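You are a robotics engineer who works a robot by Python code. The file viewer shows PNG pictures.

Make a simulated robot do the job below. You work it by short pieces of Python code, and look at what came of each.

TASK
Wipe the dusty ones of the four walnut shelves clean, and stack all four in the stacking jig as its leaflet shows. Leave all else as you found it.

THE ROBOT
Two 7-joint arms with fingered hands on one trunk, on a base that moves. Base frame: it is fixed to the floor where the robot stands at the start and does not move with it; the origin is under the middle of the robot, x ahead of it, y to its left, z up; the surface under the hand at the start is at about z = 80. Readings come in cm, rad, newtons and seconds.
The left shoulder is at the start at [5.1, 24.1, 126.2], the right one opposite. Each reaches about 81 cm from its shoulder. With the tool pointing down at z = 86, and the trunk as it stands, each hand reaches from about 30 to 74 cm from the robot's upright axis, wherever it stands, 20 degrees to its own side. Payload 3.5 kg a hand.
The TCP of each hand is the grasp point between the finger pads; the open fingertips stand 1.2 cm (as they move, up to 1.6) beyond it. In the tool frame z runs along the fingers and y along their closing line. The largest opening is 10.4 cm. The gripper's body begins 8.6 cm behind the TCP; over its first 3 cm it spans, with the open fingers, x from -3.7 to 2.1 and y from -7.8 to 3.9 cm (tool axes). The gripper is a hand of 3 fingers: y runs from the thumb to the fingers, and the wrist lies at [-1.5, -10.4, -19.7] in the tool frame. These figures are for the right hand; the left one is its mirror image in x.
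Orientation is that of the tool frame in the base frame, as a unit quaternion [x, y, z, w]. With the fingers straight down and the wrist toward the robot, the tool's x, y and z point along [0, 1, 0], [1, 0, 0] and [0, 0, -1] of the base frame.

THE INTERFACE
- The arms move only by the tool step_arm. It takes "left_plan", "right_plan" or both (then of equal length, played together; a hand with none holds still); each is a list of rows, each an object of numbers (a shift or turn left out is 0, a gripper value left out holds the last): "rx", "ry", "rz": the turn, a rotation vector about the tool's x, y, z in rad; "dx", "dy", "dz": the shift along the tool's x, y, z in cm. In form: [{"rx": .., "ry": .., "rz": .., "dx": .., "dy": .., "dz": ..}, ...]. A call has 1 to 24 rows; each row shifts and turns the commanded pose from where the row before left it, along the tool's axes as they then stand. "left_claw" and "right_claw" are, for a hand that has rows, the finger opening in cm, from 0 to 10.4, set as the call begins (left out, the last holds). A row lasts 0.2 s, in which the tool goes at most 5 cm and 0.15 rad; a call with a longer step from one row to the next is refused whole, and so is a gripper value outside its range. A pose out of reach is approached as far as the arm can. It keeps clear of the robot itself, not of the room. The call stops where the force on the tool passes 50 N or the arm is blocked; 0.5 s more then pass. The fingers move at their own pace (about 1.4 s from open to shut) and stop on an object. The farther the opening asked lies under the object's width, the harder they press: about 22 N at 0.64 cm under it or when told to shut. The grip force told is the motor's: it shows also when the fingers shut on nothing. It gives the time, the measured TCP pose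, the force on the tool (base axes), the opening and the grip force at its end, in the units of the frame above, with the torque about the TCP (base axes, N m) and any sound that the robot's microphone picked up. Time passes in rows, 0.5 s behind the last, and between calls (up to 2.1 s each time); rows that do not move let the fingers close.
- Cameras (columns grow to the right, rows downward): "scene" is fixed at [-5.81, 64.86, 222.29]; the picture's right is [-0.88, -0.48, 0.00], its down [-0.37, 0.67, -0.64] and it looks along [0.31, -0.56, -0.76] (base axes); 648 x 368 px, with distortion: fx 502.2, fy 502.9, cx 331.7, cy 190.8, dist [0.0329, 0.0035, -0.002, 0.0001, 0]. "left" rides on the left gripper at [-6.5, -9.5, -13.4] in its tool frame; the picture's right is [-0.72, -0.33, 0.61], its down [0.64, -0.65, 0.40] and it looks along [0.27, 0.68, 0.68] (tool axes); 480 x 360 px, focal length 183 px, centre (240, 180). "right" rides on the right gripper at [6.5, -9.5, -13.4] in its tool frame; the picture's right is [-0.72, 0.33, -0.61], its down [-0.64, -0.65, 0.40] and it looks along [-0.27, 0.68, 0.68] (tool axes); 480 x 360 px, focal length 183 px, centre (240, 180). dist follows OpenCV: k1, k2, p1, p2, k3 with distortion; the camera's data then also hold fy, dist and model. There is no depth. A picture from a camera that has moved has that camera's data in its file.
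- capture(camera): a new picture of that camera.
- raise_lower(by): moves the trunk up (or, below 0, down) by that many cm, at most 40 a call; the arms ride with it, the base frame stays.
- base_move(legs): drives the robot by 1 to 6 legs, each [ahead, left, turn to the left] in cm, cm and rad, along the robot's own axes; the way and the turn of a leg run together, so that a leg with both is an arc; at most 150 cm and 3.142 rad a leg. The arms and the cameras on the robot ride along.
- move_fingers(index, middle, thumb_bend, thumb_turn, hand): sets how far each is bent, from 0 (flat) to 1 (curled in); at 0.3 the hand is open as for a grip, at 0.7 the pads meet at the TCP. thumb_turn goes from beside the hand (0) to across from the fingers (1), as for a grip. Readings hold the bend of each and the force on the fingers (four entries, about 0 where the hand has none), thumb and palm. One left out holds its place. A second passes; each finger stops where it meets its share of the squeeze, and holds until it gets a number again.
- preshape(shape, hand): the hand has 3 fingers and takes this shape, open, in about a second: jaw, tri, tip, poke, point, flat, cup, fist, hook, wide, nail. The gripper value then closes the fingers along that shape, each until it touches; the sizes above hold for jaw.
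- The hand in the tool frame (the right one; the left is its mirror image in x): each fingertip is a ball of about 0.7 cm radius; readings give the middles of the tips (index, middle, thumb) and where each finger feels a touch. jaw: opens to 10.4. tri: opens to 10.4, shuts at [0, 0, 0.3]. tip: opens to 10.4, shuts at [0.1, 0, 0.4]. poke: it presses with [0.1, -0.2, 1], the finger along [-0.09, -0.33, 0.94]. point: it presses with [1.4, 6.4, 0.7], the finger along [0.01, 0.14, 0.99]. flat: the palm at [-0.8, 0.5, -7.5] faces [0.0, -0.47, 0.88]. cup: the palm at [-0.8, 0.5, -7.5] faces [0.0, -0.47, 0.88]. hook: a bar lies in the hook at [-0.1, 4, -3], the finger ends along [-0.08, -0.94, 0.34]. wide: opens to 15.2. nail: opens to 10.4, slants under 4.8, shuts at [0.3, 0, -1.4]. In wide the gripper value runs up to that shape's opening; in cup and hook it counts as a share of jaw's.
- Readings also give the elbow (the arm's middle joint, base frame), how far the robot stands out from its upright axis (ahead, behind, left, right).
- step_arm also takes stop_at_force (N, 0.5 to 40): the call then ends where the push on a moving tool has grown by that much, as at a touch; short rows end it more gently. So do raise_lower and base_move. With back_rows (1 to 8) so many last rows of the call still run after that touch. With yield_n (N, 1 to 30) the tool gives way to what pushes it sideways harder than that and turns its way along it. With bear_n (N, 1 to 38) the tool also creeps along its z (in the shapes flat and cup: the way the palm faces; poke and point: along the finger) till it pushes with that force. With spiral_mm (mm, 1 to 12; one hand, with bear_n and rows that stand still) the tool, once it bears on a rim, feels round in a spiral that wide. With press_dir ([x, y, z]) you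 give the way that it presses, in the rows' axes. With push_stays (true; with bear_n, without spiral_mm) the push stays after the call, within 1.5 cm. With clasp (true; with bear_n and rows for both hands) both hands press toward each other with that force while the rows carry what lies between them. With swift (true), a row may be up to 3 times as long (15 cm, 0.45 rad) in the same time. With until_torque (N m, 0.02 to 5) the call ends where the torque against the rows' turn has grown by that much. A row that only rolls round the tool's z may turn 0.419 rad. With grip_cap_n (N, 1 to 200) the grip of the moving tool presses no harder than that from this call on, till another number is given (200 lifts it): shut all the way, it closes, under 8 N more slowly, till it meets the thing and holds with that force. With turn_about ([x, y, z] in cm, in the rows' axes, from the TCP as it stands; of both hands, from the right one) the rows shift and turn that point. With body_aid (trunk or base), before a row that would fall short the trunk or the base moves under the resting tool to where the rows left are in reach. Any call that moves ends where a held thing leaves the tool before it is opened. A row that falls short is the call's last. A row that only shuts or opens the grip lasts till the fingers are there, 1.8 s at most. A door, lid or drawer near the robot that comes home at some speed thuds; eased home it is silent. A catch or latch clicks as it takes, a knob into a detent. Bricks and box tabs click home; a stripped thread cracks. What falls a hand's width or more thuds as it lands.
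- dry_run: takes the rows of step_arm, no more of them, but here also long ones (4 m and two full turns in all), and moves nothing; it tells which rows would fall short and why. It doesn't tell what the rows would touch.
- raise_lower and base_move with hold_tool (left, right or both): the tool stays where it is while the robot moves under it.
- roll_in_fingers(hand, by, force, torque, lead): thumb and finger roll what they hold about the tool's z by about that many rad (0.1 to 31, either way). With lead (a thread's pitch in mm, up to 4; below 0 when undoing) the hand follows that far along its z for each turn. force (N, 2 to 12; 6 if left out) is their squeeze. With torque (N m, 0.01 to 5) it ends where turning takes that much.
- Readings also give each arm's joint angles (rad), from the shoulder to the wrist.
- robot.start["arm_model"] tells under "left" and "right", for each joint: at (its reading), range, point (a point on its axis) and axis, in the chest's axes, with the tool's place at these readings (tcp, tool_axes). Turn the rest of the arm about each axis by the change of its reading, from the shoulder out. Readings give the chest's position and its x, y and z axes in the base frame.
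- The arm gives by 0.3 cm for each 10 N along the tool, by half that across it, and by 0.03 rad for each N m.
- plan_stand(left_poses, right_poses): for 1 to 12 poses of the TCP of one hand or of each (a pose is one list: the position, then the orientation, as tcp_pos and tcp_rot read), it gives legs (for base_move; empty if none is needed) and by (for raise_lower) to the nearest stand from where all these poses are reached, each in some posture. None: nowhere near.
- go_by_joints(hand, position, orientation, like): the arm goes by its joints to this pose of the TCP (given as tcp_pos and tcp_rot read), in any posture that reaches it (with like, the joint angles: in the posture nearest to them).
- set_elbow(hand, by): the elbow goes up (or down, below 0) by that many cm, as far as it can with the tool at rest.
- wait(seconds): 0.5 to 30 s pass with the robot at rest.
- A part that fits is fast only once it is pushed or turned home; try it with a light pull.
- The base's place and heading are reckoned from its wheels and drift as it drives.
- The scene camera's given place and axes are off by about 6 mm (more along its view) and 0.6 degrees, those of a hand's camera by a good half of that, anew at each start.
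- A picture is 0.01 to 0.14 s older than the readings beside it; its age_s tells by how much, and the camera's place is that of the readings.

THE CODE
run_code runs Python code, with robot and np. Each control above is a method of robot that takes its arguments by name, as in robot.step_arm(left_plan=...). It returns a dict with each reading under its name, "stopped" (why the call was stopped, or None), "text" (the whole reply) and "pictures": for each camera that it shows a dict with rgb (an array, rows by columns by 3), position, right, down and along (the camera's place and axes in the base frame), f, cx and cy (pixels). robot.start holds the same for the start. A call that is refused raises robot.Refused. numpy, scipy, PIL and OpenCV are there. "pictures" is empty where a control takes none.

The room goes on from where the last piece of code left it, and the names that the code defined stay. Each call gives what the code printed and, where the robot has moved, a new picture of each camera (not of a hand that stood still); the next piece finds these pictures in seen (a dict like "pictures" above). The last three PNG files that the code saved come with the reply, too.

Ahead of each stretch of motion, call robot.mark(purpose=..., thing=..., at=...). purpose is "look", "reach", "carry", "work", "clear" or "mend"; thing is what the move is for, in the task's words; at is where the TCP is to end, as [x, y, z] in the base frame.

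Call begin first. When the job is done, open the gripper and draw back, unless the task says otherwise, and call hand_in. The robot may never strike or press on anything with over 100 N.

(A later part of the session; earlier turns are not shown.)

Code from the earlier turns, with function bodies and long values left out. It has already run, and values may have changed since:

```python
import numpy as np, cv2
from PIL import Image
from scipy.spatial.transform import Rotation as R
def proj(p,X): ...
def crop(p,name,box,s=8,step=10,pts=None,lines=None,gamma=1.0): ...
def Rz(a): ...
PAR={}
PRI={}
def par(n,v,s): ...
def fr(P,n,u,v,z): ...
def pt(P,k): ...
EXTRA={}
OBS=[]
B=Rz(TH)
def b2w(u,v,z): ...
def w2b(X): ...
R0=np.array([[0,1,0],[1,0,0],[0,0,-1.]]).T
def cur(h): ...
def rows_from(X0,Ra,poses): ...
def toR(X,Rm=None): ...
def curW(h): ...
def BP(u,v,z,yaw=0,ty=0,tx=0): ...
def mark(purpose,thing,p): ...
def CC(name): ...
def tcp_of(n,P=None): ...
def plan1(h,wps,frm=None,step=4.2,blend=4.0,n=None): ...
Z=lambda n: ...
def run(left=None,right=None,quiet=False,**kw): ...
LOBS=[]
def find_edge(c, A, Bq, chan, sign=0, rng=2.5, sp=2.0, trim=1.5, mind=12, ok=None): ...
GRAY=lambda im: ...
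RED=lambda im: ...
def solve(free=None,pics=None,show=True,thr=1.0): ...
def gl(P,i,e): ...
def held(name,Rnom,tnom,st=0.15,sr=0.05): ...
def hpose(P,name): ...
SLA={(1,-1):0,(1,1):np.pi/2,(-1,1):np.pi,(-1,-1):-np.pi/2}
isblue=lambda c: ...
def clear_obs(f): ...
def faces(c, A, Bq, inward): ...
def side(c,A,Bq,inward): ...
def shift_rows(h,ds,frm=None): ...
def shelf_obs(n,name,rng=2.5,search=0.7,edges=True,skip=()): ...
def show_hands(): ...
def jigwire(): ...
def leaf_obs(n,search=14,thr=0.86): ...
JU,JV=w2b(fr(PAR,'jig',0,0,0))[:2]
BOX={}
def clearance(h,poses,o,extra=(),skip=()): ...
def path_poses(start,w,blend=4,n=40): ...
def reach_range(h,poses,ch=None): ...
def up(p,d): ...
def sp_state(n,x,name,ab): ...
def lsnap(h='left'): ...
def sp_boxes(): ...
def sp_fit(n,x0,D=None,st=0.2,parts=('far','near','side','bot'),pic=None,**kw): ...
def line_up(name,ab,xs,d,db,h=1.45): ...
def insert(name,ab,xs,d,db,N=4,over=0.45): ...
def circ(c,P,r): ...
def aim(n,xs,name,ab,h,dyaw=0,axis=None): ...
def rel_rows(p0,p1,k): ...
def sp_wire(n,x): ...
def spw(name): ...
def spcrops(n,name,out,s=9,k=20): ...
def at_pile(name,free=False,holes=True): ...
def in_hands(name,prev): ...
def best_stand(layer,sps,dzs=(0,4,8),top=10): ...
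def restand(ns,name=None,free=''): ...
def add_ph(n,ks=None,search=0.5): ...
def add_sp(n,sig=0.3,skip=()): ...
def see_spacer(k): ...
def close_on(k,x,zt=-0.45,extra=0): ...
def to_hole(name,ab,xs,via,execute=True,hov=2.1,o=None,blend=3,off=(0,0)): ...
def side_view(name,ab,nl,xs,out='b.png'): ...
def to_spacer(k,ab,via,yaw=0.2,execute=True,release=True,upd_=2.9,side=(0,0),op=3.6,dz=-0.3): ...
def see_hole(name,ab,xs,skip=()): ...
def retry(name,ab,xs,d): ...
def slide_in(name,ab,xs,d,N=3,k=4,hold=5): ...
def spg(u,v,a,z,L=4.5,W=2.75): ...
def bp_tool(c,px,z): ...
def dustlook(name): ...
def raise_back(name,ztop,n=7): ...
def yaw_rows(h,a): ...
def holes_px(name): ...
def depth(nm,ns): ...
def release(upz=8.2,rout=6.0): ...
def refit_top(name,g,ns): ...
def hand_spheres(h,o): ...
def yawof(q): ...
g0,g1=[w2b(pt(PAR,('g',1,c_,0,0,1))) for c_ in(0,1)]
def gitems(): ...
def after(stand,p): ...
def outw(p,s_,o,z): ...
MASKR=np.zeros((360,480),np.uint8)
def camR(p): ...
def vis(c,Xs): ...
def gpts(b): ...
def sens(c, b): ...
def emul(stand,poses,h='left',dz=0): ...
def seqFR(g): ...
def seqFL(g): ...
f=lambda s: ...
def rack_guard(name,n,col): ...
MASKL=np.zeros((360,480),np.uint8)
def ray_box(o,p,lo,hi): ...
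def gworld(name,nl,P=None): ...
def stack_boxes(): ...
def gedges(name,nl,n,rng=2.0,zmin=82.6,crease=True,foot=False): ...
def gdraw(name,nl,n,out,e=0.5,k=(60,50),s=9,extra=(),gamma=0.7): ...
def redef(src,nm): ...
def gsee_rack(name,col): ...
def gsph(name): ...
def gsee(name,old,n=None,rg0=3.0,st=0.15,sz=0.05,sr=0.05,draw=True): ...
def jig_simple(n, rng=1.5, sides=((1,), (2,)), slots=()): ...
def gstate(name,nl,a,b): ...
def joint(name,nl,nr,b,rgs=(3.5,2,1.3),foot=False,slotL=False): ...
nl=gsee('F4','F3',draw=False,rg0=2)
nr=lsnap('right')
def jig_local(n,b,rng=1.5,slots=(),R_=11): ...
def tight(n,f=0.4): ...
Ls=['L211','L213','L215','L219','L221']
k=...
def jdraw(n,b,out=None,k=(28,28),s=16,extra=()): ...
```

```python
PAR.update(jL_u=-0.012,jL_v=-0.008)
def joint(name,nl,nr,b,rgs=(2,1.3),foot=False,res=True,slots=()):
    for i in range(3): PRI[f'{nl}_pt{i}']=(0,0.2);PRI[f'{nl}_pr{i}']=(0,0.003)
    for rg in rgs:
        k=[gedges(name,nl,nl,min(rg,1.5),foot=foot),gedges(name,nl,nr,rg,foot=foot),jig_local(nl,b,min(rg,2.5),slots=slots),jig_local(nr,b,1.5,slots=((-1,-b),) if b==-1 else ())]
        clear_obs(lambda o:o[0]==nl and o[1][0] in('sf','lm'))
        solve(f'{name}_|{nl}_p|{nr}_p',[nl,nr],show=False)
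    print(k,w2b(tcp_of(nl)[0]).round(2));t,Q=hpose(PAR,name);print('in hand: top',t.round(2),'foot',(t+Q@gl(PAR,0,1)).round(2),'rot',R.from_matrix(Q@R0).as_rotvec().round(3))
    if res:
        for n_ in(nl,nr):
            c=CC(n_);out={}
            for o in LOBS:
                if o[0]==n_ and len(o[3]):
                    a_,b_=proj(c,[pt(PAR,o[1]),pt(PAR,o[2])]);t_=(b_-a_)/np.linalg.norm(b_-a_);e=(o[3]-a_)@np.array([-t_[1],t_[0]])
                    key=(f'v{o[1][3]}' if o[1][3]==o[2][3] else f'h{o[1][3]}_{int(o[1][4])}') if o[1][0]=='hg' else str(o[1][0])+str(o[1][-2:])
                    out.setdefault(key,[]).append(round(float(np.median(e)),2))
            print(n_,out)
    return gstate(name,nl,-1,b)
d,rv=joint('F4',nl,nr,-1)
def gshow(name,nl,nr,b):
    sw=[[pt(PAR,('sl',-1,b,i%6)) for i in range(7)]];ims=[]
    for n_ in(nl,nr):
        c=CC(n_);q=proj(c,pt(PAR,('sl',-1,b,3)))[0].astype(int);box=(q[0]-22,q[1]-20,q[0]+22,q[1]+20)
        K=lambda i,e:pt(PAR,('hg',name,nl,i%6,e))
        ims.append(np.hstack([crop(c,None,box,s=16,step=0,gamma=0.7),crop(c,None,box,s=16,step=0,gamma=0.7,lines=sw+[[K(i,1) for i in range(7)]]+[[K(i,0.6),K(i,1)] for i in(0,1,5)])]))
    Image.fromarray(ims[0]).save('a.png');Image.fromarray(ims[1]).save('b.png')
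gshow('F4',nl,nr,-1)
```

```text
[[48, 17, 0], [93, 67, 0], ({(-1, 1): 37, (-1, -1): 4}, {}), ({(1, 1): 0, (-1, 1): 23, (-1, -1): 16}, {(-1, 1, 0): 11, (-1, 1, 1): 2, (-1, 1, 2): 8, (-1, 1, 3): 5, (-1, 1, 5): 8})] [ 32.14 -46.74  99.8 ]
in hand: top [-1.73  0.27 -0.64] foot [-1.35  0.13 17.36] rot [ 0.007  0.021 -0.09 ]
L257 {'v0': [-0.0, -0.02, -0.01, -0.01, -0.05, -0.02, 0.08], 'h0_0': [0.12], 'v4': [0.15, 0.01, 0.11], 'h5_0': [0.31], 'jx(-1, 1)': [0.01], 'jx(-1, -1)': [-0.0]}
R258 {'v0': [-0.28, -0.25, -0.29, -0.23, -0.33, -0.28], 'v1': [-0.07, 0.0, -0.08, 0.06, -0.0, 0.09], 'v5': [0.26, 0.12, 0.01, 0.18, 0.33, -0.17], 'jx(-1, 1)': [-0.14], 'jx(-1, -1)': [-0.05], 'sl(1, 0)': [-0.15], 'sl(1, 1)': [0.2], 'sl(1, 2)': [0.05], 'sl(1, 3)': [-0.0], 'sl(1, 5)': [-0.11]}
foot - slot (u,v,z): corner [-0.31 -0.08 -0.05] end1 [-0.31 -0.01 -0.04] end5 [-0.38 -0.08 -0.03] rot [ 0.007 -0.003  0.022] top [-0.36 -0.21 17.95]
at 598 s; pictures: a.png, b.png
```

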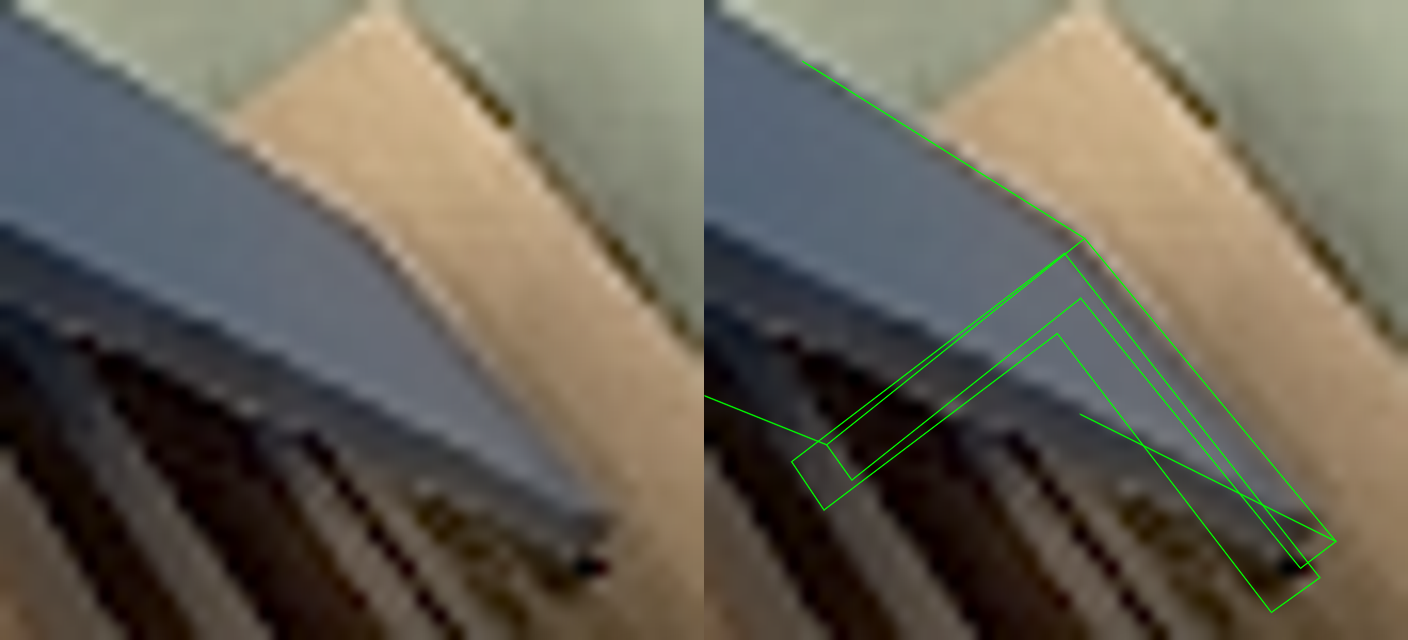

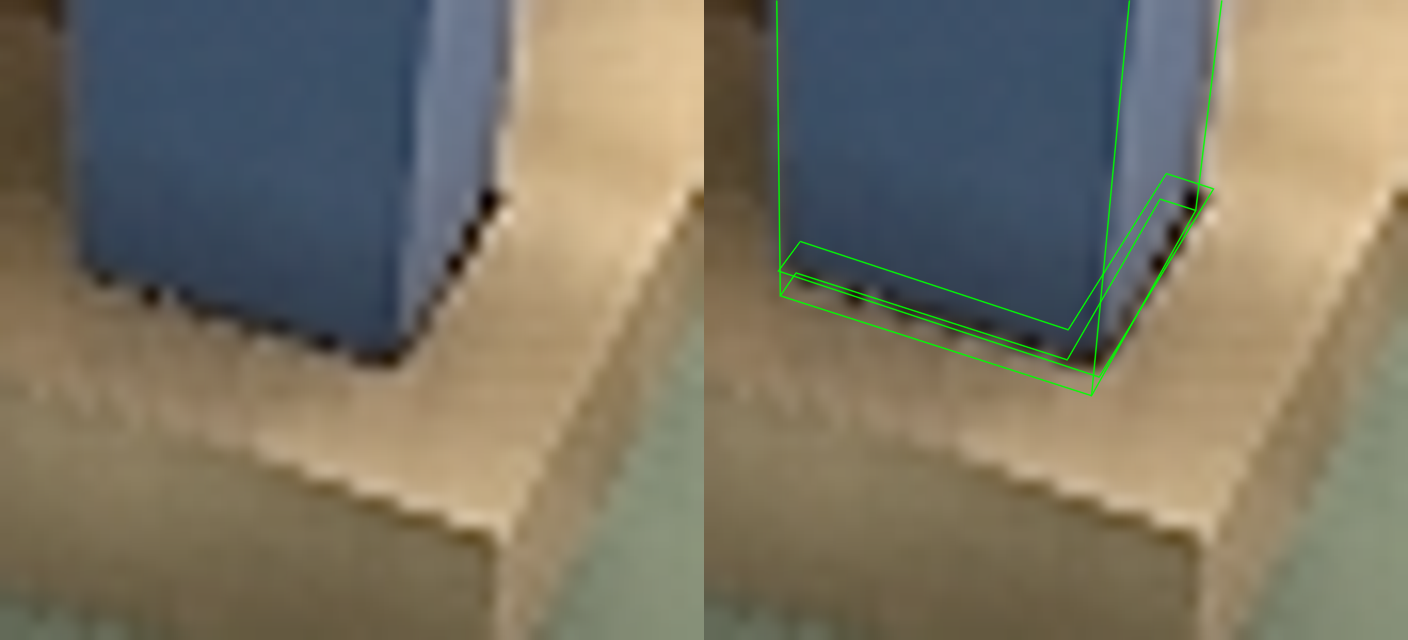

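```python
from scipy.ndimage import gaussian_filter
PSF={'L':[0.3,0.5,0.9],'R':[0.3,0.5,0.9]}
def covers(c,polys,box,shift,S=12):
    W,H=box[2]-box[0],box[3]-box[1];lab=np.zeros((H*S,W*S),np.uint8)
    for l,P_ in polys:
        q=(proj(c,P_)+shift-box[:2])*S-0.5;cv2.fillPoly(lab,[np.round(q*16).astype(np.int32)],l,cv2.LINE_8,4)
    return lab
def scene_polys(c,O,Q,b):
    cam=np.array(c['position']);J=lambda a_,b_,dz=0:pt(PAR,('jc',a_,b_))+[0,0,dz]
    A,Bq=J(-1,b),J(-1,-b);Cq=J(1,b);Bq=A+(Bq-A)*0.6;Cq=A+(Cq-A)*0.7;dn=np.array([0,0,-2.32]);ps=[]
    if (cam-A)@(Cq-A)<0: ps.append((2,[A,Bq,Bq+dn,A+dn]))
    if (cam-A)@(Bq-A)<0: ps.append((3,[A,Cq,Cq+dn,A+dn]))
    ps.append((1,[A,Bq,Bq+Cq-A,Cq]));ps.append((4,[pt(PAR,('sl',-1,b,i)) for i in range(6)]))
    V=[gl(PAR,i,0) for i in range(6)];cg=Q.T@(cam-O);fs=[]
    for i in range(6):
        d=V[(i+1)%6]-V[i]
        if (cg-V[i])@np.array([d[1],-d[0],0])>0:
            lo=[O+Q@gl(PAR,j%6,1) for j in(i,i+1)];hi=[O+Q@gl(PAR,j%6,0.3) for j in(i,i+1)]
            lo=[l+(h-l)*max(0,(PAR['jig_z']-l[2])/(h[2]-l[2])) for l,h in zip(lo,hi)]
            fs.append((0 if i in(2,3) else 1,5+i,[lo[0],lo[1],hi[1],hi[0]]))
    return ps+[f[1:] for f in sorted(fs,key=lambda f:f[0])]
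class Photo:
    def __init__(s,n,O,Q,b,rad=21,img=None):
        s.n,s.b=n,b;s.c=c=CC(n);q=proj(c,pt(PAR,('sl',-1,b,3)))[0].astype(int);s.box=np.array([max(0,q[0]-rad),max(0,q[1]-rad),q[0]+rad,q[1]+rad]);bx=s.box
        im=np.asarray(c['rgb'] if img is None else img,float)[bx[1]:bx[3],bx[0]:bx[2]];s.im=im;s.Y=im@[0.299,0.587,0.114];s.Cc=(im[...,0]-im[...,2])*0.5
        H,W=s.Y.shape;bad=np.zeros((H,W),np.uint8)
        for lo,hi in stack_boxes()+[(np.array([33,JV+v_-1.3,82.5]),np.array([46,JV+v_+1.3,84.5])) for v_ in(-8,8)]:
            q=proj(c,[b2w(x,y,z) for x in(lo[0],lo[0]+9) for y in((lo[1],min(hi[1],lo[1]+12)) if b==-1 else (max(lo[1],hi[1]-12),hi[1])) for z in(lo[2],hi[2])])-bx[:2]-0.5
            cv2.fillConvexPoly(bad,cv2.convexHull(np.round(q).astype(np.int32)),1)
        bad=cv2.dilate(bad,np.ones((3,3),np.uint8));bad[:2]=1;bad[-2:]=1;bad[:,:2]=1;bad[:,-2:]=1
        lab=covers(c,scene_polys(c,O,Q,b),bx,np.zeros(2),2);s.labs=sorted(set(lab.ravel()))
        l1=lab[::2,::2];edge=(cv2.dilate(l1,np.ones((7,7),np.uint8))!=cv2.erode(l1,np.ones((7,7),np.uint8)));s.m=(bad==0)&edge
        yy,xx=np.mgrid[:H,:W];s.bas={}
        for l in s.labs:
            if l==4: s.bas[l]=np.ones((1,H,W));continue
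            sp=7 if l in(0,1) else 12;g_=[np.exp(-((xx-x)**2+(yy-y)**2)/(2*(0.75*sp)**2)) for x in np.arange(0,W+sp,sp) for y in np.arange(0,H+sp,sp)]
            near=cv2.dilate((l1==l).astype(np.uint8),np.ones((3,3),np.uint8))*s.m;s.bas[l]=np.array([np.ones((H,W))]+[g for g in g_ if (g*near).max()>0.45])
    def res(s,O,Q,shift,psf=None,full=False):
        S=12;psf=psf or PSF[s.n[0]];lab=covers(s.c,scene_polys(s.c,O,Q,s.b),s.box,shift,S);H,W=s.Y.shape;cy=[];cc=[];reg=[];mu=[]
        for l in s.labs:
            cov=(lab==l).reshape(H*3,4,W*3,4).mean((1,3));cov=cv2.GaussianBlur(cov,(0,0),max(psf[0],0.05)*3).reshape(H,3,W,3).mean((1,3))
            y=cov+psf[1]*(cov-cv2.GaussianBlur(cov,(0,0),1.0));cy.append((s.bas[l]*y)[:,s.m]);cc.append((s.bas[l]*cv2.GaussianBlur(cov,(0,0),psf[2]))[:,s.m])
            reg+=[3.0 if l==4 else 0.003]+[0.12]*(len(s.bas[l])-1);mu+=[14 if l==4 else 90]+[0]*(len(s.bas[l])-1)
        out=[];mods=[];reg=np.array(reg)
        for A,t,m_,w in((np.vstack(cy).T,s.Y[s.m],np.array(mu,float),1/4),(np.vstack(cc).T,s.Cc[s.m],np.where(np.array(mu)==14,4.,0),1/6)):
            x=np.linalg.solve(A.T@A+np.diag(reg**2),A.T@t+reg**2*m_);out+=[(A@x-t)*w,reg*(x-m_)*w];mods.append(A@x)
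        if full:
            M=s.Y*0.4;M[s.m]=mods[0];D=np.full_like(M,128);D[s.m]=128+4*(s.Y[s.m]-mods[0]);return np.hstack([s.Y,M,D]),np.sqrt(np.mean((s.Y[s.m]-mods[0])**2))
        return np.concatenate(out)
def foot_pose(b,x):
    Q=Rz(PAR['jig_a']+SLA[(-1,b)]);m=(PAR['sl_w']-PAR['g_t'])/2;o=pt(PAR,('sl',-1,b,0))+Q@np.array([-m,m,0]);cen=np.array([-1.1,1.1,-PAR['g_L']])
    Qg=R.from_rotvec(B@np.array([x[4],x[5],x[3]])).as_matrix()@Q;return o+Q@np.array([-1.1,1.1,0])+B@np.array(x[:3])-Qg@cen,Qg
def photo_fit(ns,b,x0,sig=(0.3,0.3,0.15,0.03,0.006,0.006),fitpsf=False,out='a.png',its=6,imgs=None):
    O,Q=foot_pose(b,x0);ph=[Photo(n_,O,Q,b,img=None if imgs is None else imgs[i]) for i,n_ in enumerate(ns)];k=len(ph)
    x=np.r_[x0,np.zeros(2*k),np.ravel([PSF[n_[0]] for n_ in ns]) if fitpsf else []];xp=x.copy();sg=np.r_[sig,[0.6]*(2*k),[0.3]*(3*k*fitpsf)];h=np.r_[0.03,0.03,0.03,0.012,0.008,0.008,[0.17]*(2*k),[0.06]*(3*k*fitpsf)]
    def f(x):
        O,Q=foot_pose(b,x);return np.concatenate([p.res(O,Q,x[6+2*i:8+2*i],list(x[6+2*k+3*i:9+2*k+3*i]) if fitpsf else None)*0.6 for i,p in enumerate(ph)]+[(x-xp)/sg])
    for it_ in range(its):
        r0=f(x);J=np.array([(f(x+h[j]*np.eye(len(x))[j])-f(x-h[j]*np.eye(len(x))[j]))/(2*h[j]) for j in range(len(x))]).T
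        w=1/np.sqrt(1+(r0/2.5)**2);dx=-np.linalg.lstsq(J*w[:,None],r0*w,rcond=None)[0];x=x+dx
        if np.abs(dx/h).max()<0.1: break
    sd=np.sqrt(np.diag(np.linalg.inv(J.T@J)))
    if fitpsf:
        for i,n_ in enumerate(ns): PSF[n_[0]]=list(x[6+2*k+3*i:9+2*k+3*i])
    O,Q=foot_pose(b,x);fl=[p.res(O,Q,x[6+2*i:8+2*i],full=True) for i,p in enumerate(ph)]
    print('foot (u,v,h,yaw,tu,tv)',x[:6].round(3),'sd',sd[:4].round(3),'shifts',x[6:6+2*k].round(2),'rms',[round(a[1],1) for a in fl],'its',it_+1)
    if out:
        Wm=max(a[0].shape[1] for a in fl);im=np.vstack([np.pad(a[0],((0,0),(0,Wm-a[0].shape[1]))) for a in fl]);Image.fromarray(np.clip(255*(np.clip(im,0,255)/255)**0.8,0,255).astype(np.uint8)).resize((im.shape[1]*10,im.shape[0]*10),Image.NEAREST).save(out)
    return x[:6]
def cams(nl,nr,b):
    for n_ in(nl,nr):
        clear_obs(lambda o:o[0]==n_ and o[1][0]=='hg')
        for i in range(3): PRI[f'{n_}_pt{i}']=(0,0.12);PRI[f'{n_}_pr{i}']=(0,0.002);PAR[f'{n_}_pt{i}']=0;PAR[f'{n_}_pr{i}']=0
        for rg in(2.8,1.5): k=jig_local(n_,b,rg,slots=((-1,-b),) if b==-1 and n_==nr else ());solve(n_+'_p',[n_],show=False)
        print(n_,k[0],w2b(tcp_of(n_)[0]).round(2))
cams(nl,nr,-1)
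import time;t0=time.time()
xf=photo_fit([nl,nr],-1,[-0.2,0,0.3,0.01,0.003,0.0],fitpsf=True);print(PSF,time.time()-t0)
```

```text
L257 {(-1, 1): 36, (-1, -1): 4} [ 32.28 -46.49 100.19]
R258 {(1, 1): 0, (-1, 1): 23, (-1, -1): 16} [ 14.95 -53.41  85.11]
foot (u,v,h,yaw,tu,tv) [-0.29  -0.065  0.172  0.027  0.003  0.002] sd [0.007 0.006 0.013 0.002] shifts [-0.13  0.02  0.01 -0.25] rms [np.float64(5.8), np.float64(6.3)] its 6
{'L': [np.float64(0.07906812907253813), np.float64(0.7795696042795055), np.float64(0.9669879173227457)], 'R': [np.float64(0.29999999999999993), np.float64(1.09079043961132), np.float64(0.9835842813079259)]} 8.777846813201904
at 598 s; pictures: a.png
```

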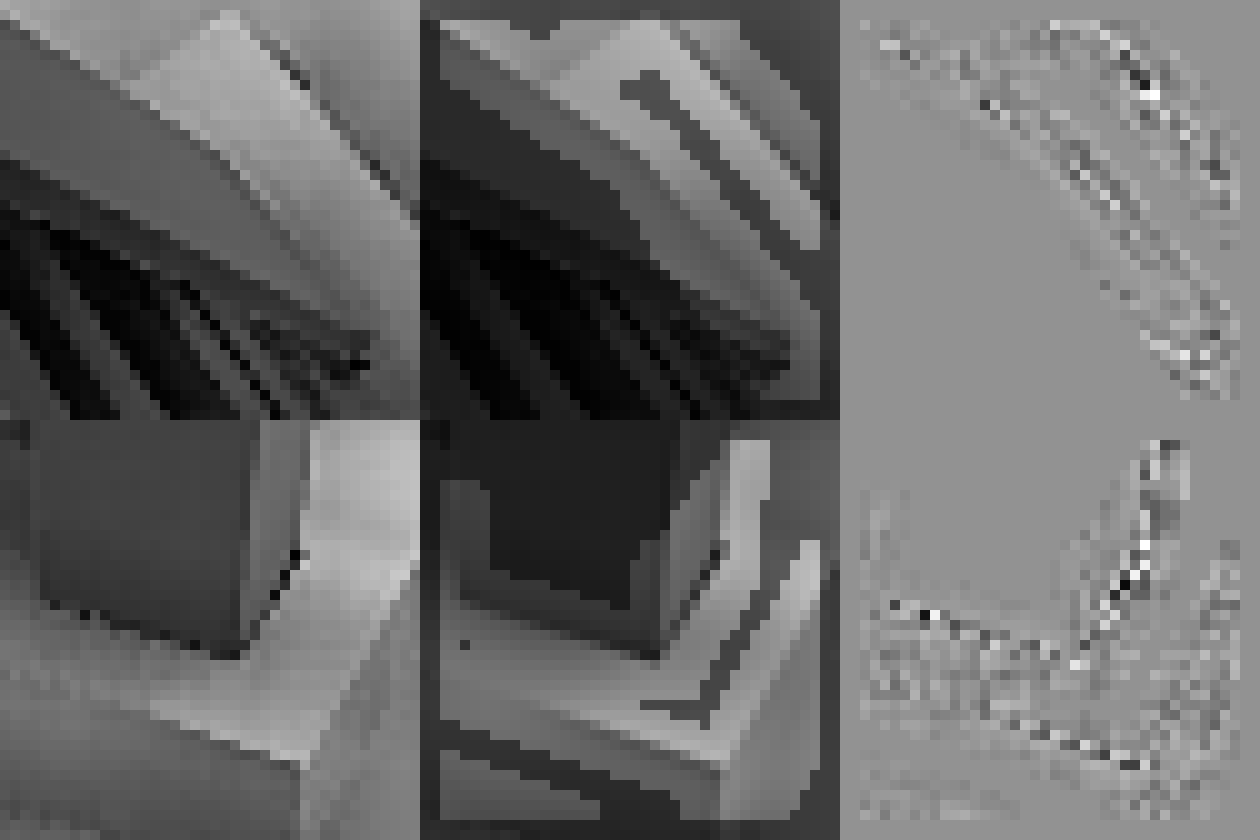

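```python
def onplane(c,p,z):
    d=(p[0]-c['cx'])/c['f']*np.array(c['right'])+(p[1]-c['cy'])/c['f']*np.array(c['down'])+np.array(c['along']);return c['position']+d*(z-c['position'][2])/d[2]
def foot_edge(n,b,x,i):
    c=CC(n);O,Q=foot_pose(b,x);A,Bq=O+Q@gl(PAR,i,1),O+Q@gl(PAR,(i+1)%6,1);s=side(c,A,Bq,np.array([0,0,1.]))
    e=find_edge(c,A,Bq,RED,-s,2,1.5,1.5,8);O0,Q0=foot_pose(b,np.zeros(6))
    L=np.array([Q0.T@(onplane(c,p,A[2])-O0) for p in e]);return L[:,:2].round(2).T
print(foot_edge(nl,-1,xf,5))
PSF={'L':[0.25,0.85,0.97],'R':[0.3,1.05,0.98]}
xf=photo_fit([nl],-1,xf,sig=(0.3,0.3,0.03,0.03,0.006,0.006),out=None)
xf=photo_fit([nl,nr],-1,[-0.2,0,0.25,0.02,0.003,0.0],out='a.png')
```

```text
[[-3.02 -2.83 -2.42 -1.83 -1.62 -1.42 -1.21 -1.   -0.78 -0.57 -0.35 -0.13]
 [-0.33 -0.21 -0.48 -0.36 -0.33 -0.32 -0.3  -0.3  -0.29 -0.28 -0.27 -0.27]]
foot (u,v,h,yaw,tu,tv) [-0.281 -0.079  0.177  0.022  0.003  0.003] sd [0.009 0.019 0.028 0.003] shifts [-0.06  0.03] rms [np.float64(6.1)] its 6
foot (u,v,h,yaw,tu,tv) [-0.289 -0.065  0.246  0.026  0.     0.001] sd [0.006 0.006 0.015 0.002] shifts [-0.02  0.04  0.02 -0.24] rms [np.float64(6.2), np.float64(6.3)] its 6
at 598 s; pictures: a.png
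```

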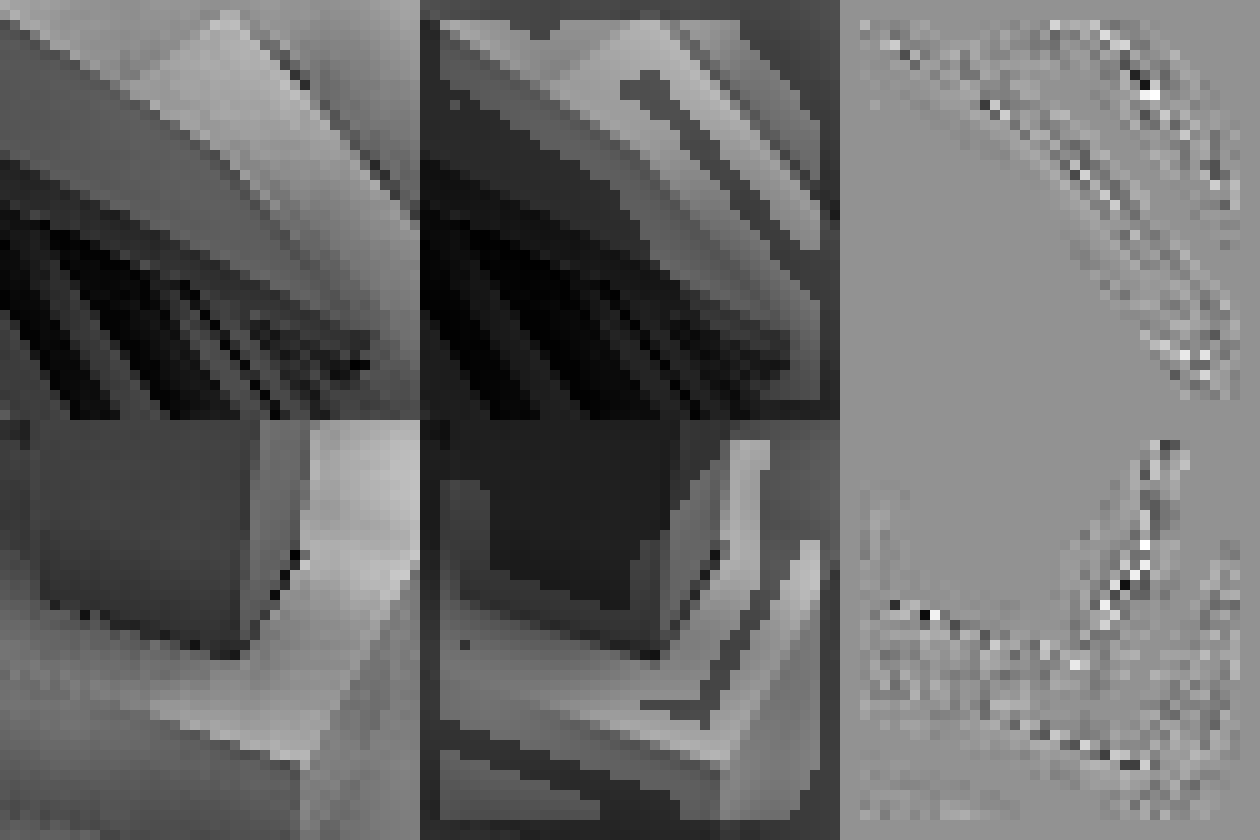

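```python
def corr_rows(x,b,gain=1.0,lift=0.0,tot=1.4,tilt=(0,0),steps=None):
    p0=curW('left');O,Q=foot_pose(b,x);cen=O+Q@np.array([-1.1,1.1,-PAR['g_L']])
    D=R.from_rotvec(B@np.array([tilt[0],tilt[1],-gain*x[3]])).as_matrix();X=cen+D@(p0[0]-cen)+B@np.array([-gain*x[0],-gain*x[1],lift]);p1=(X,D@p0[1])
    pre=[toR(*up(p0,lift))] if lift else []
    steps=steps or [0,0.07,0.1,0.12,0.15,0.2,0.3,0.3,0.25,0.15];zs=np.cumsum(steps)/np.sum(steps)*(tot+lift)
    return rows_from(*cur('left'),pre+[toR(*p1)]+[toR(*up(p1,-z)) for z in zs])
def glook(b,x0,sh=0.3):
    nl,nr=lsnap('left'),lsnap('right');cams(nl,nr,b);show_hands();return nl,nr
rows=corr_rows([-0.275,-0.06,0.25,0.025,0,0],-1)
mark('work','corner guard',up(curW('left'),-1.4))
r=run(left=rows,stop_at_force=2.2)
nl,nr=glook(-1,None)
Image.fromarray(np.hstack([jdraw(nl,-1,s=12),jdraw(nr,-1,s=12)])).save('b.png')
```

```text
left uvz [ 32.45 -46.61  98.94] yaw -1.663 F [-0.4  1.1  0. ] T [0.01, 0.04, 0.03] open 0.19 gf 7.8 elbow [ 29.  -9. 116.] q [ 0.96 -0.01 -1.25  1.4   1.04 -1.09 -0.27]
  > left joints allow a turn about the tool's z of: [0.873, -1.396]
L259 {(-1, 1): 37, (-1, -1): 5} [ 32.65 -46.38  98.83]
R260 {(1, 1): 0, (-1, 1): 24, (-1, -1): 16} [ 14.95 -53.39  85.1 ]
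   left [[-0.67, 0.64, 0.41], [1.09, 0.43, 0.4], [-0.1, -1.03, 0.29]] [4.8, 2.4, 0.0, 0.0, 8.5, 0.1] [[-0.57, 0.02, 0.44], [1.05, -0.05, 0.45], [-0.08, -0.47, 0.32]]
   right [[0.04, 4.52, 0.39], [-0.85, -0.37, -4.92], [0.02, -4.31, 0.31]] [0.0, 0.1, 0.1, 0.1, 0.0, 0.0] [[0.08, 4.49, 0.55], None, [-0.15, -4.24, 0.35]]
at 600 s; pictures: scene, left, b.png
```

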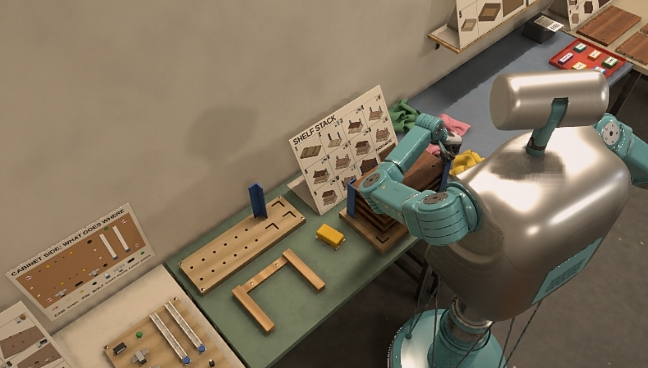

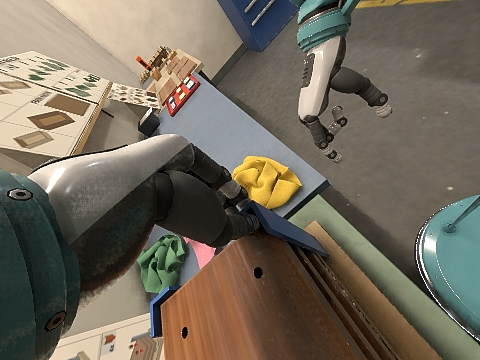

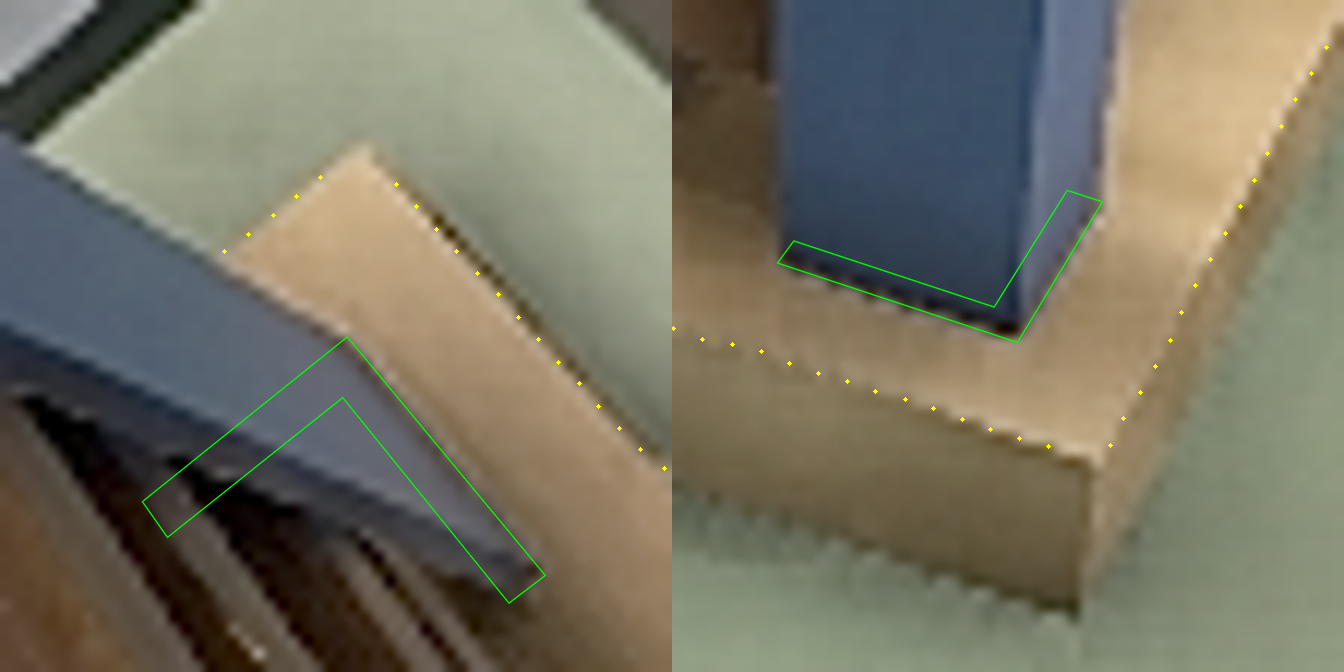

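```python
n=gsee('F5','F4',n=nl,draw=False,rg0=2)
mark('clear','corner guard',up(curW('left'),3))
r=run(left=shift_rows('left',[(0,0,-0.1),(0,0,0),(0,0,0)]),left_claw=1.2);show_hands()
nl,nr=glook(-1,None)
def gtop(name,old,nl,nr,b,z0):
    # the guard standing in the slot, its top at about z0
    X,Rm=tcp_of(nl);O,Q=foot_pose(b,[0,0,z0-PAR['jig_z']-PAR['g_L'],0,0,0]);held(name,Rm.T@Q,Rm.T@(O-X),0.3,0.02)
    for rg in(3,2,1.3): k=[gedges(name,nl,n_,rg) for n_ in(nl,nr)];solve(name+'_',[nl,nr],show=False)
    print(k);gstate(name,nl,-1,b);print('top z',gworld(name,nl)[0][2].round(2));gdraw(name,nl,nl,'a.png',e=0.25)
gtop('F6','F5',nl,nr,-1,98.4)
```

```text
rms 0.098 12
L259 [38, 18, 0] top [-1.71  0.24 -0.65] foot [-1.2   0.93 17.33] rot [-0.04   0.027 -0.081]
left uvz [ 32.41 -46.87  98.86] yaw -1.663 F [-1.3 -1.3  4.1] T [0.04, -0.01, -0.02] open 0.98 gf 0.0 elbow [ 29.  -9. 116.] q [ 0.96 -0.01 -1.25  1.4   1.04 -1.09 -0.27]
  > left joints allow a turn about the tool's z of: [0.873, -1.396]
   left [[-0.58, 1.04, 0.35], [1.05, 0.97, 0.41], [-0.07, -1.3, 0.21]] [0.0, 0.0, 0.0, 0.0, 3.2, 0.1] [None, None, [-0.5, -1.57, 1.15]]
   right [[0.04, 4.52, 0.39], [-0.85, -0.37, -4.92], [0.02, -4.31, 0.31]] [0.0, 0.0, 0.0, 0.0, 0.0, 0.0] [[0.08, 4.49, 0.55], None, [-0.15, -4.24, 0.35]]
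L261 {(-1, 1): 37, (-1, -1): 5} [ 32.64 -46.51  98.75]
R262 {(1, 1): 0, (-1, 1): 23, (-1, -1): 16} [ 14.93 -53.41  85.09]
   left [[-0.58, 1.04, 0.35], [1.05, 0.97, 0.41], [-0.07, -1.3, 0.21]] [0.0, 0.0, 0.0, 0.0, 3.2, 0.1] [None, None, [-0.5, -1.57, 1.15]]
   right [[0.04, 4.52, 0.39], [-0.85, -0.37, -4.92], [0.02, -4.31, 0.31]] [0.0, 0.0, 0.0, 0.0, 0.0, 0.0] [[0.08, 4.49, 0.55], None, [-0.15, -4.24, 0.35]]
[[38, 19, 0], [88, 69, 0]]
foot - slot (u,v,z): corner [ 0.    0.01 -2.24] end1 [ 0.   -0.02 -2.23] end5 [ 0.04  0.01 -2.23] rot [ 0.003 -0.004 -0.011] top [-0.07 -0.04 15.76]
top z 98.28
at 601 s; pictures: scene, left, a.png
```

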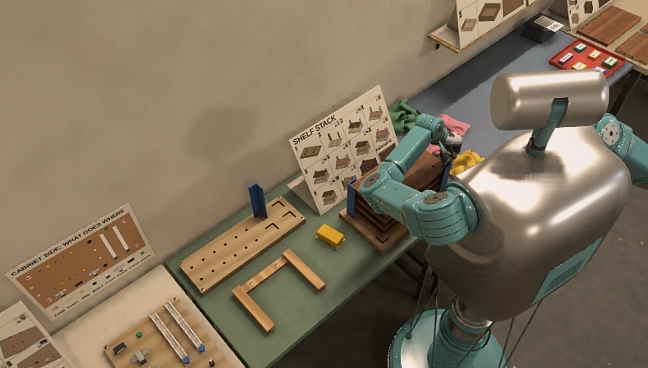

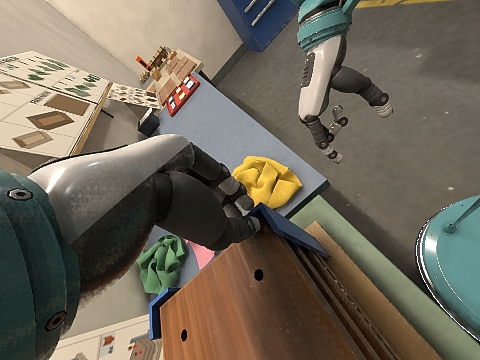

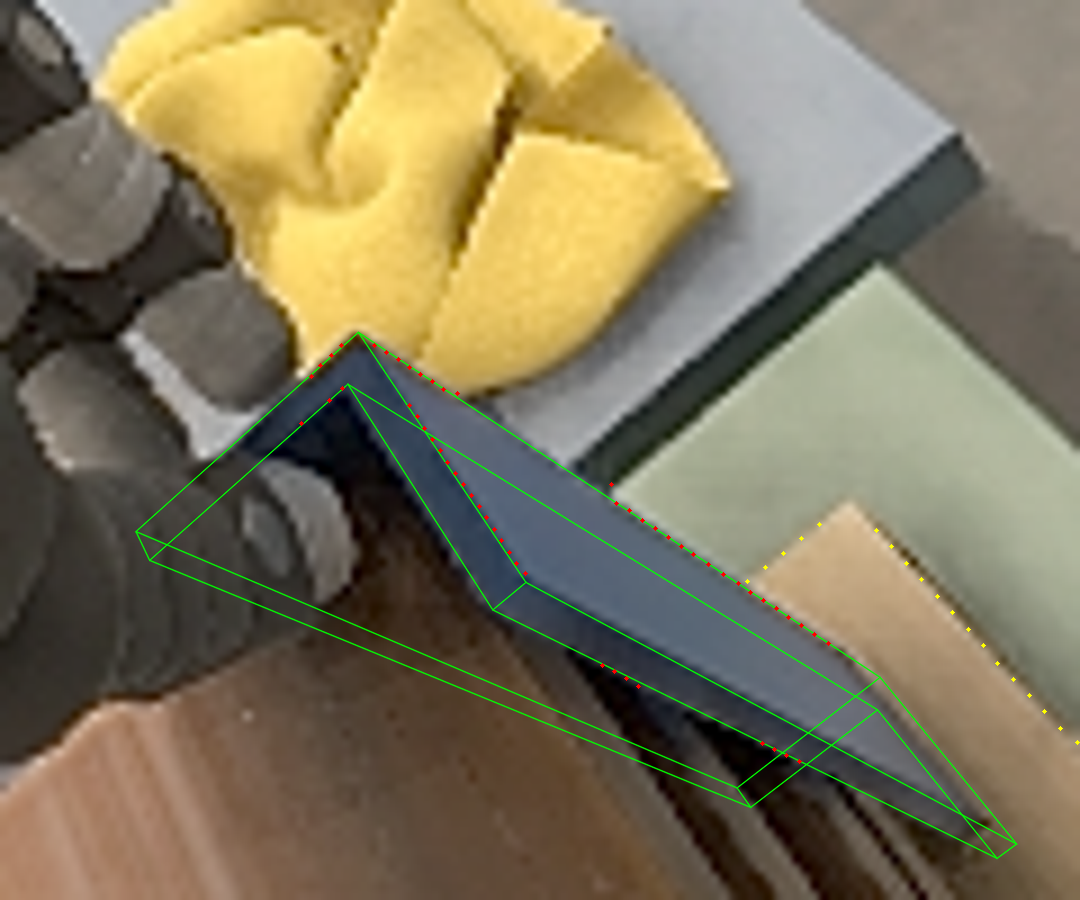

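```python
def gbox(nm,O,Q):
    for j,idx in enumerate(((0,1,2),(0,4,5))):
        P_=np.array([w2b(O+Q@gl(PAR,i,e)) for i in idx for e in(0,1)]);BOX[f'{nm}{j}']=(P_.min(0),P_.max(0))
gbox('guardFR',*gworld('F6',nl))
p0=curW('left');p1=up(p0,2.0)
HV=BP(g0[0]-0.22,g0[1]+1.7,100.15,-0.004)
w=[BP(35,-40,102.3,-1.4),BP(45,-16,102.6,-0.7),BP(62,5,101.8,-0.1),HV]
ps=path_poses(p1,w,5);print(reach_range('left',ps),clearance('left',ps,2.4),clearance('left',ps[3:-4],2.4))
rows=shift_rows('left',[(0,0,0.7),(0,0,1.3)])+plan1('left',w,p1,4.4,5);print(len(rows),robot.dry_run(left_plan=rows)['text'][:60])
print(clearance('left',[up(HV,-z) for z in(0,1,2.4)],2.2,skip=('rack0',)))
```

```text
(np.float64(35.2), np.float64(55.4)) (np.float64(0.91), 'rack00', 38, 0) (np.float64(2.16), 'rack01', 32, 6)
19 every row is in reach
left fingertips at the last pose, as n
(np.float64(2.85), 'wall', 2, 11)
at 601 s; pictures: scene
```

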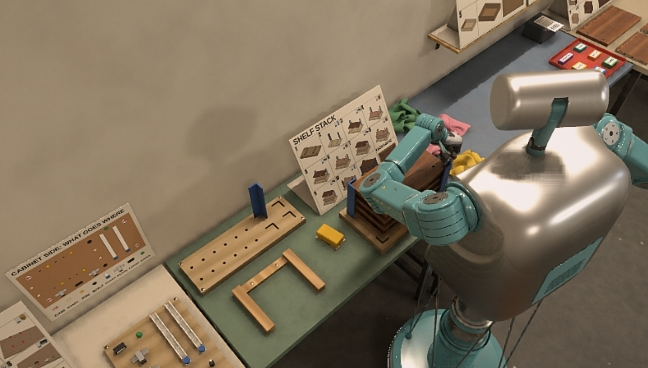

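```python
mark('reach','corner guard',up(HV,-2.45))
r=run(left=rows);show_hands()
n=gsee_rack('H0',0)
```

```text
left uvz [68.35  8.14 99.68] yaw 0.0 F [0.6 0.  0. ] T [0.03, 0.0, 0.0] open 1.25 gf 0.1 elbow [ 30.  11. 122.] q [ 1.02  0.67 -0.74  0.81  0.86 -0.91  0.17]
  > left joints allow a turn about the tool's z of: [0.349, -1.047]
   left [[-0.58, 1.33, 0.36], [1.15, 1.3, 0.36], [0.05, -1.37, 0.32]] [0.0, 0.1, 0.0, 0.1, 0.0, 0.0] [None, None, [-0.5, -1.57, 1.15]]
   right [[0.04, 4.52, 0.39], [-0.85, -0.37, -4.92], [0.02, -4.31, 0.31]] [0.0, 0.0, 0.0, 0.1, 0.0, 0.0] [[0.08, 4.49, 0.55], None, [-0.15, -4.24, 0.35]]
L263 [] [(1, 2), (0, 4), (1, 5), (1, 1), (0, 3), (1, 4), (0, 5), (1, 0), (1, 3)]
rms 0.113 25
L263 [68.28  8.18 99.56] 1.17 [64, 27, 0] [-2.32  0.19  1.17] [-0.01   0.01   0.003]
at 606 s; pictures: scene, left, a.png
```

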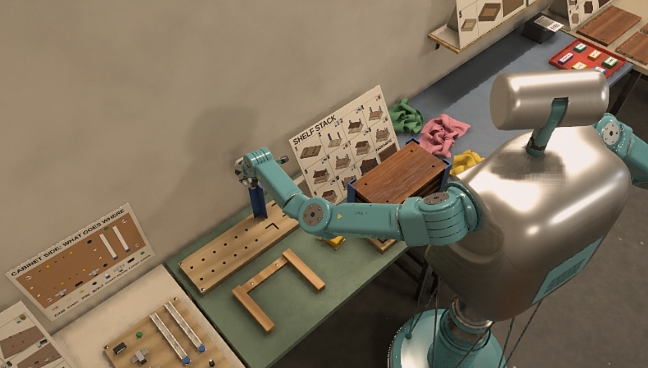

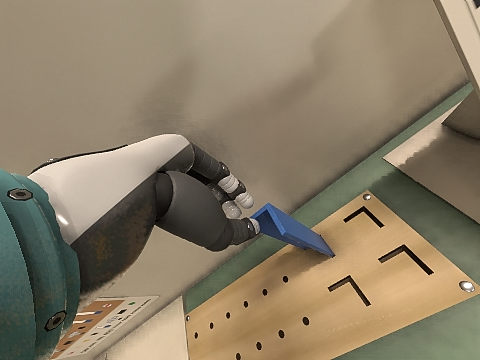

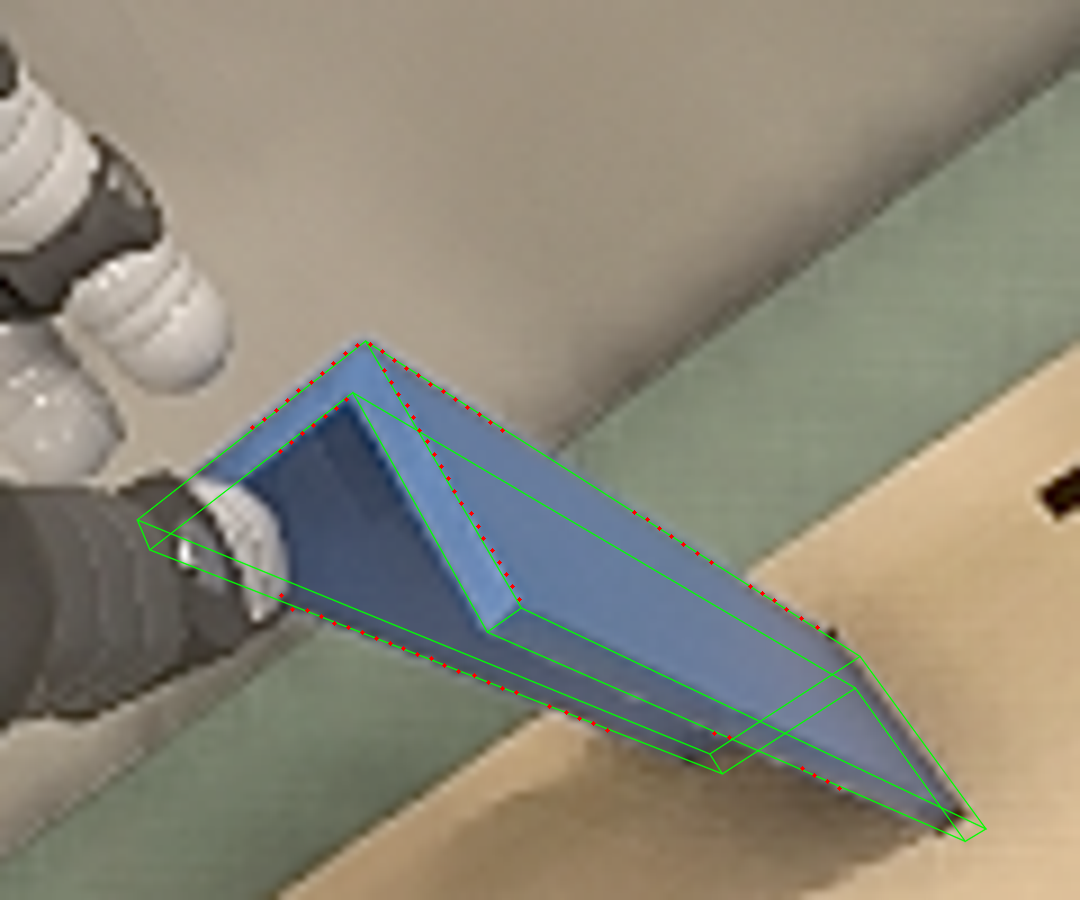

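```python
run(left=[dict(dx=-0.45,dz=0.25),dict(dx=-0.15,dz=0.7),dict(dz=0.6),dict(dz=0.35)],quiet=True)
r=run(left=Z(4),left_claw=0,grip_cap_n=8);show_hands()
n=gsee_rack('H1',0)
```

```text
left uvz [68.06  7.6  98.02] yaw 0.0 F [ 0.3 -0.3  1. ] T [0.04, -0.02, 0.01] open 0.3 gf 7.7 elbow [ 30.  10. 121.] q [ 1.    0.65 -0.75  0.8   0.83 -0.87  0.19]
  > left joints allow a turn about the tool's z of: [0.349, -1.047]
   left [[-0.64, 0.7, 0.45], [1.04, 0.67, 0.48], [-0.02, -1.02, 0.25]] [3.7, 3.0, 0.0, 0.0, 6.7, 0.1] [[-0.6, 0.16, 0.41], [1.16, 0.12, 0.34], [-0.03, -0.41, 0.2]]
   right [[0.04, 4.52, 0.39], [-0.85, -0.37, -4.92], [0.02, -4.31, 0.31]] [0.1, 0.0, 0.0, 0.0, 0.0, 0.0] [[0.08, 4.49, 0.55], None, [-0.15, -4.24, 0.35]]
L264 [] [(1, 2), (0, 4), (1, 5), (1, 1), (0, 3), (1, 4), (0, 5), (1, 0), (1, 3)]
rms 0.153 24
L264 [68.15  7.54 98.02] -0.38 [70, 15, 0] [-1.63  0.27 -0.43] [-0.002  0.002 -0.012]
at 608 s; pictures: scene, left, a.png
```

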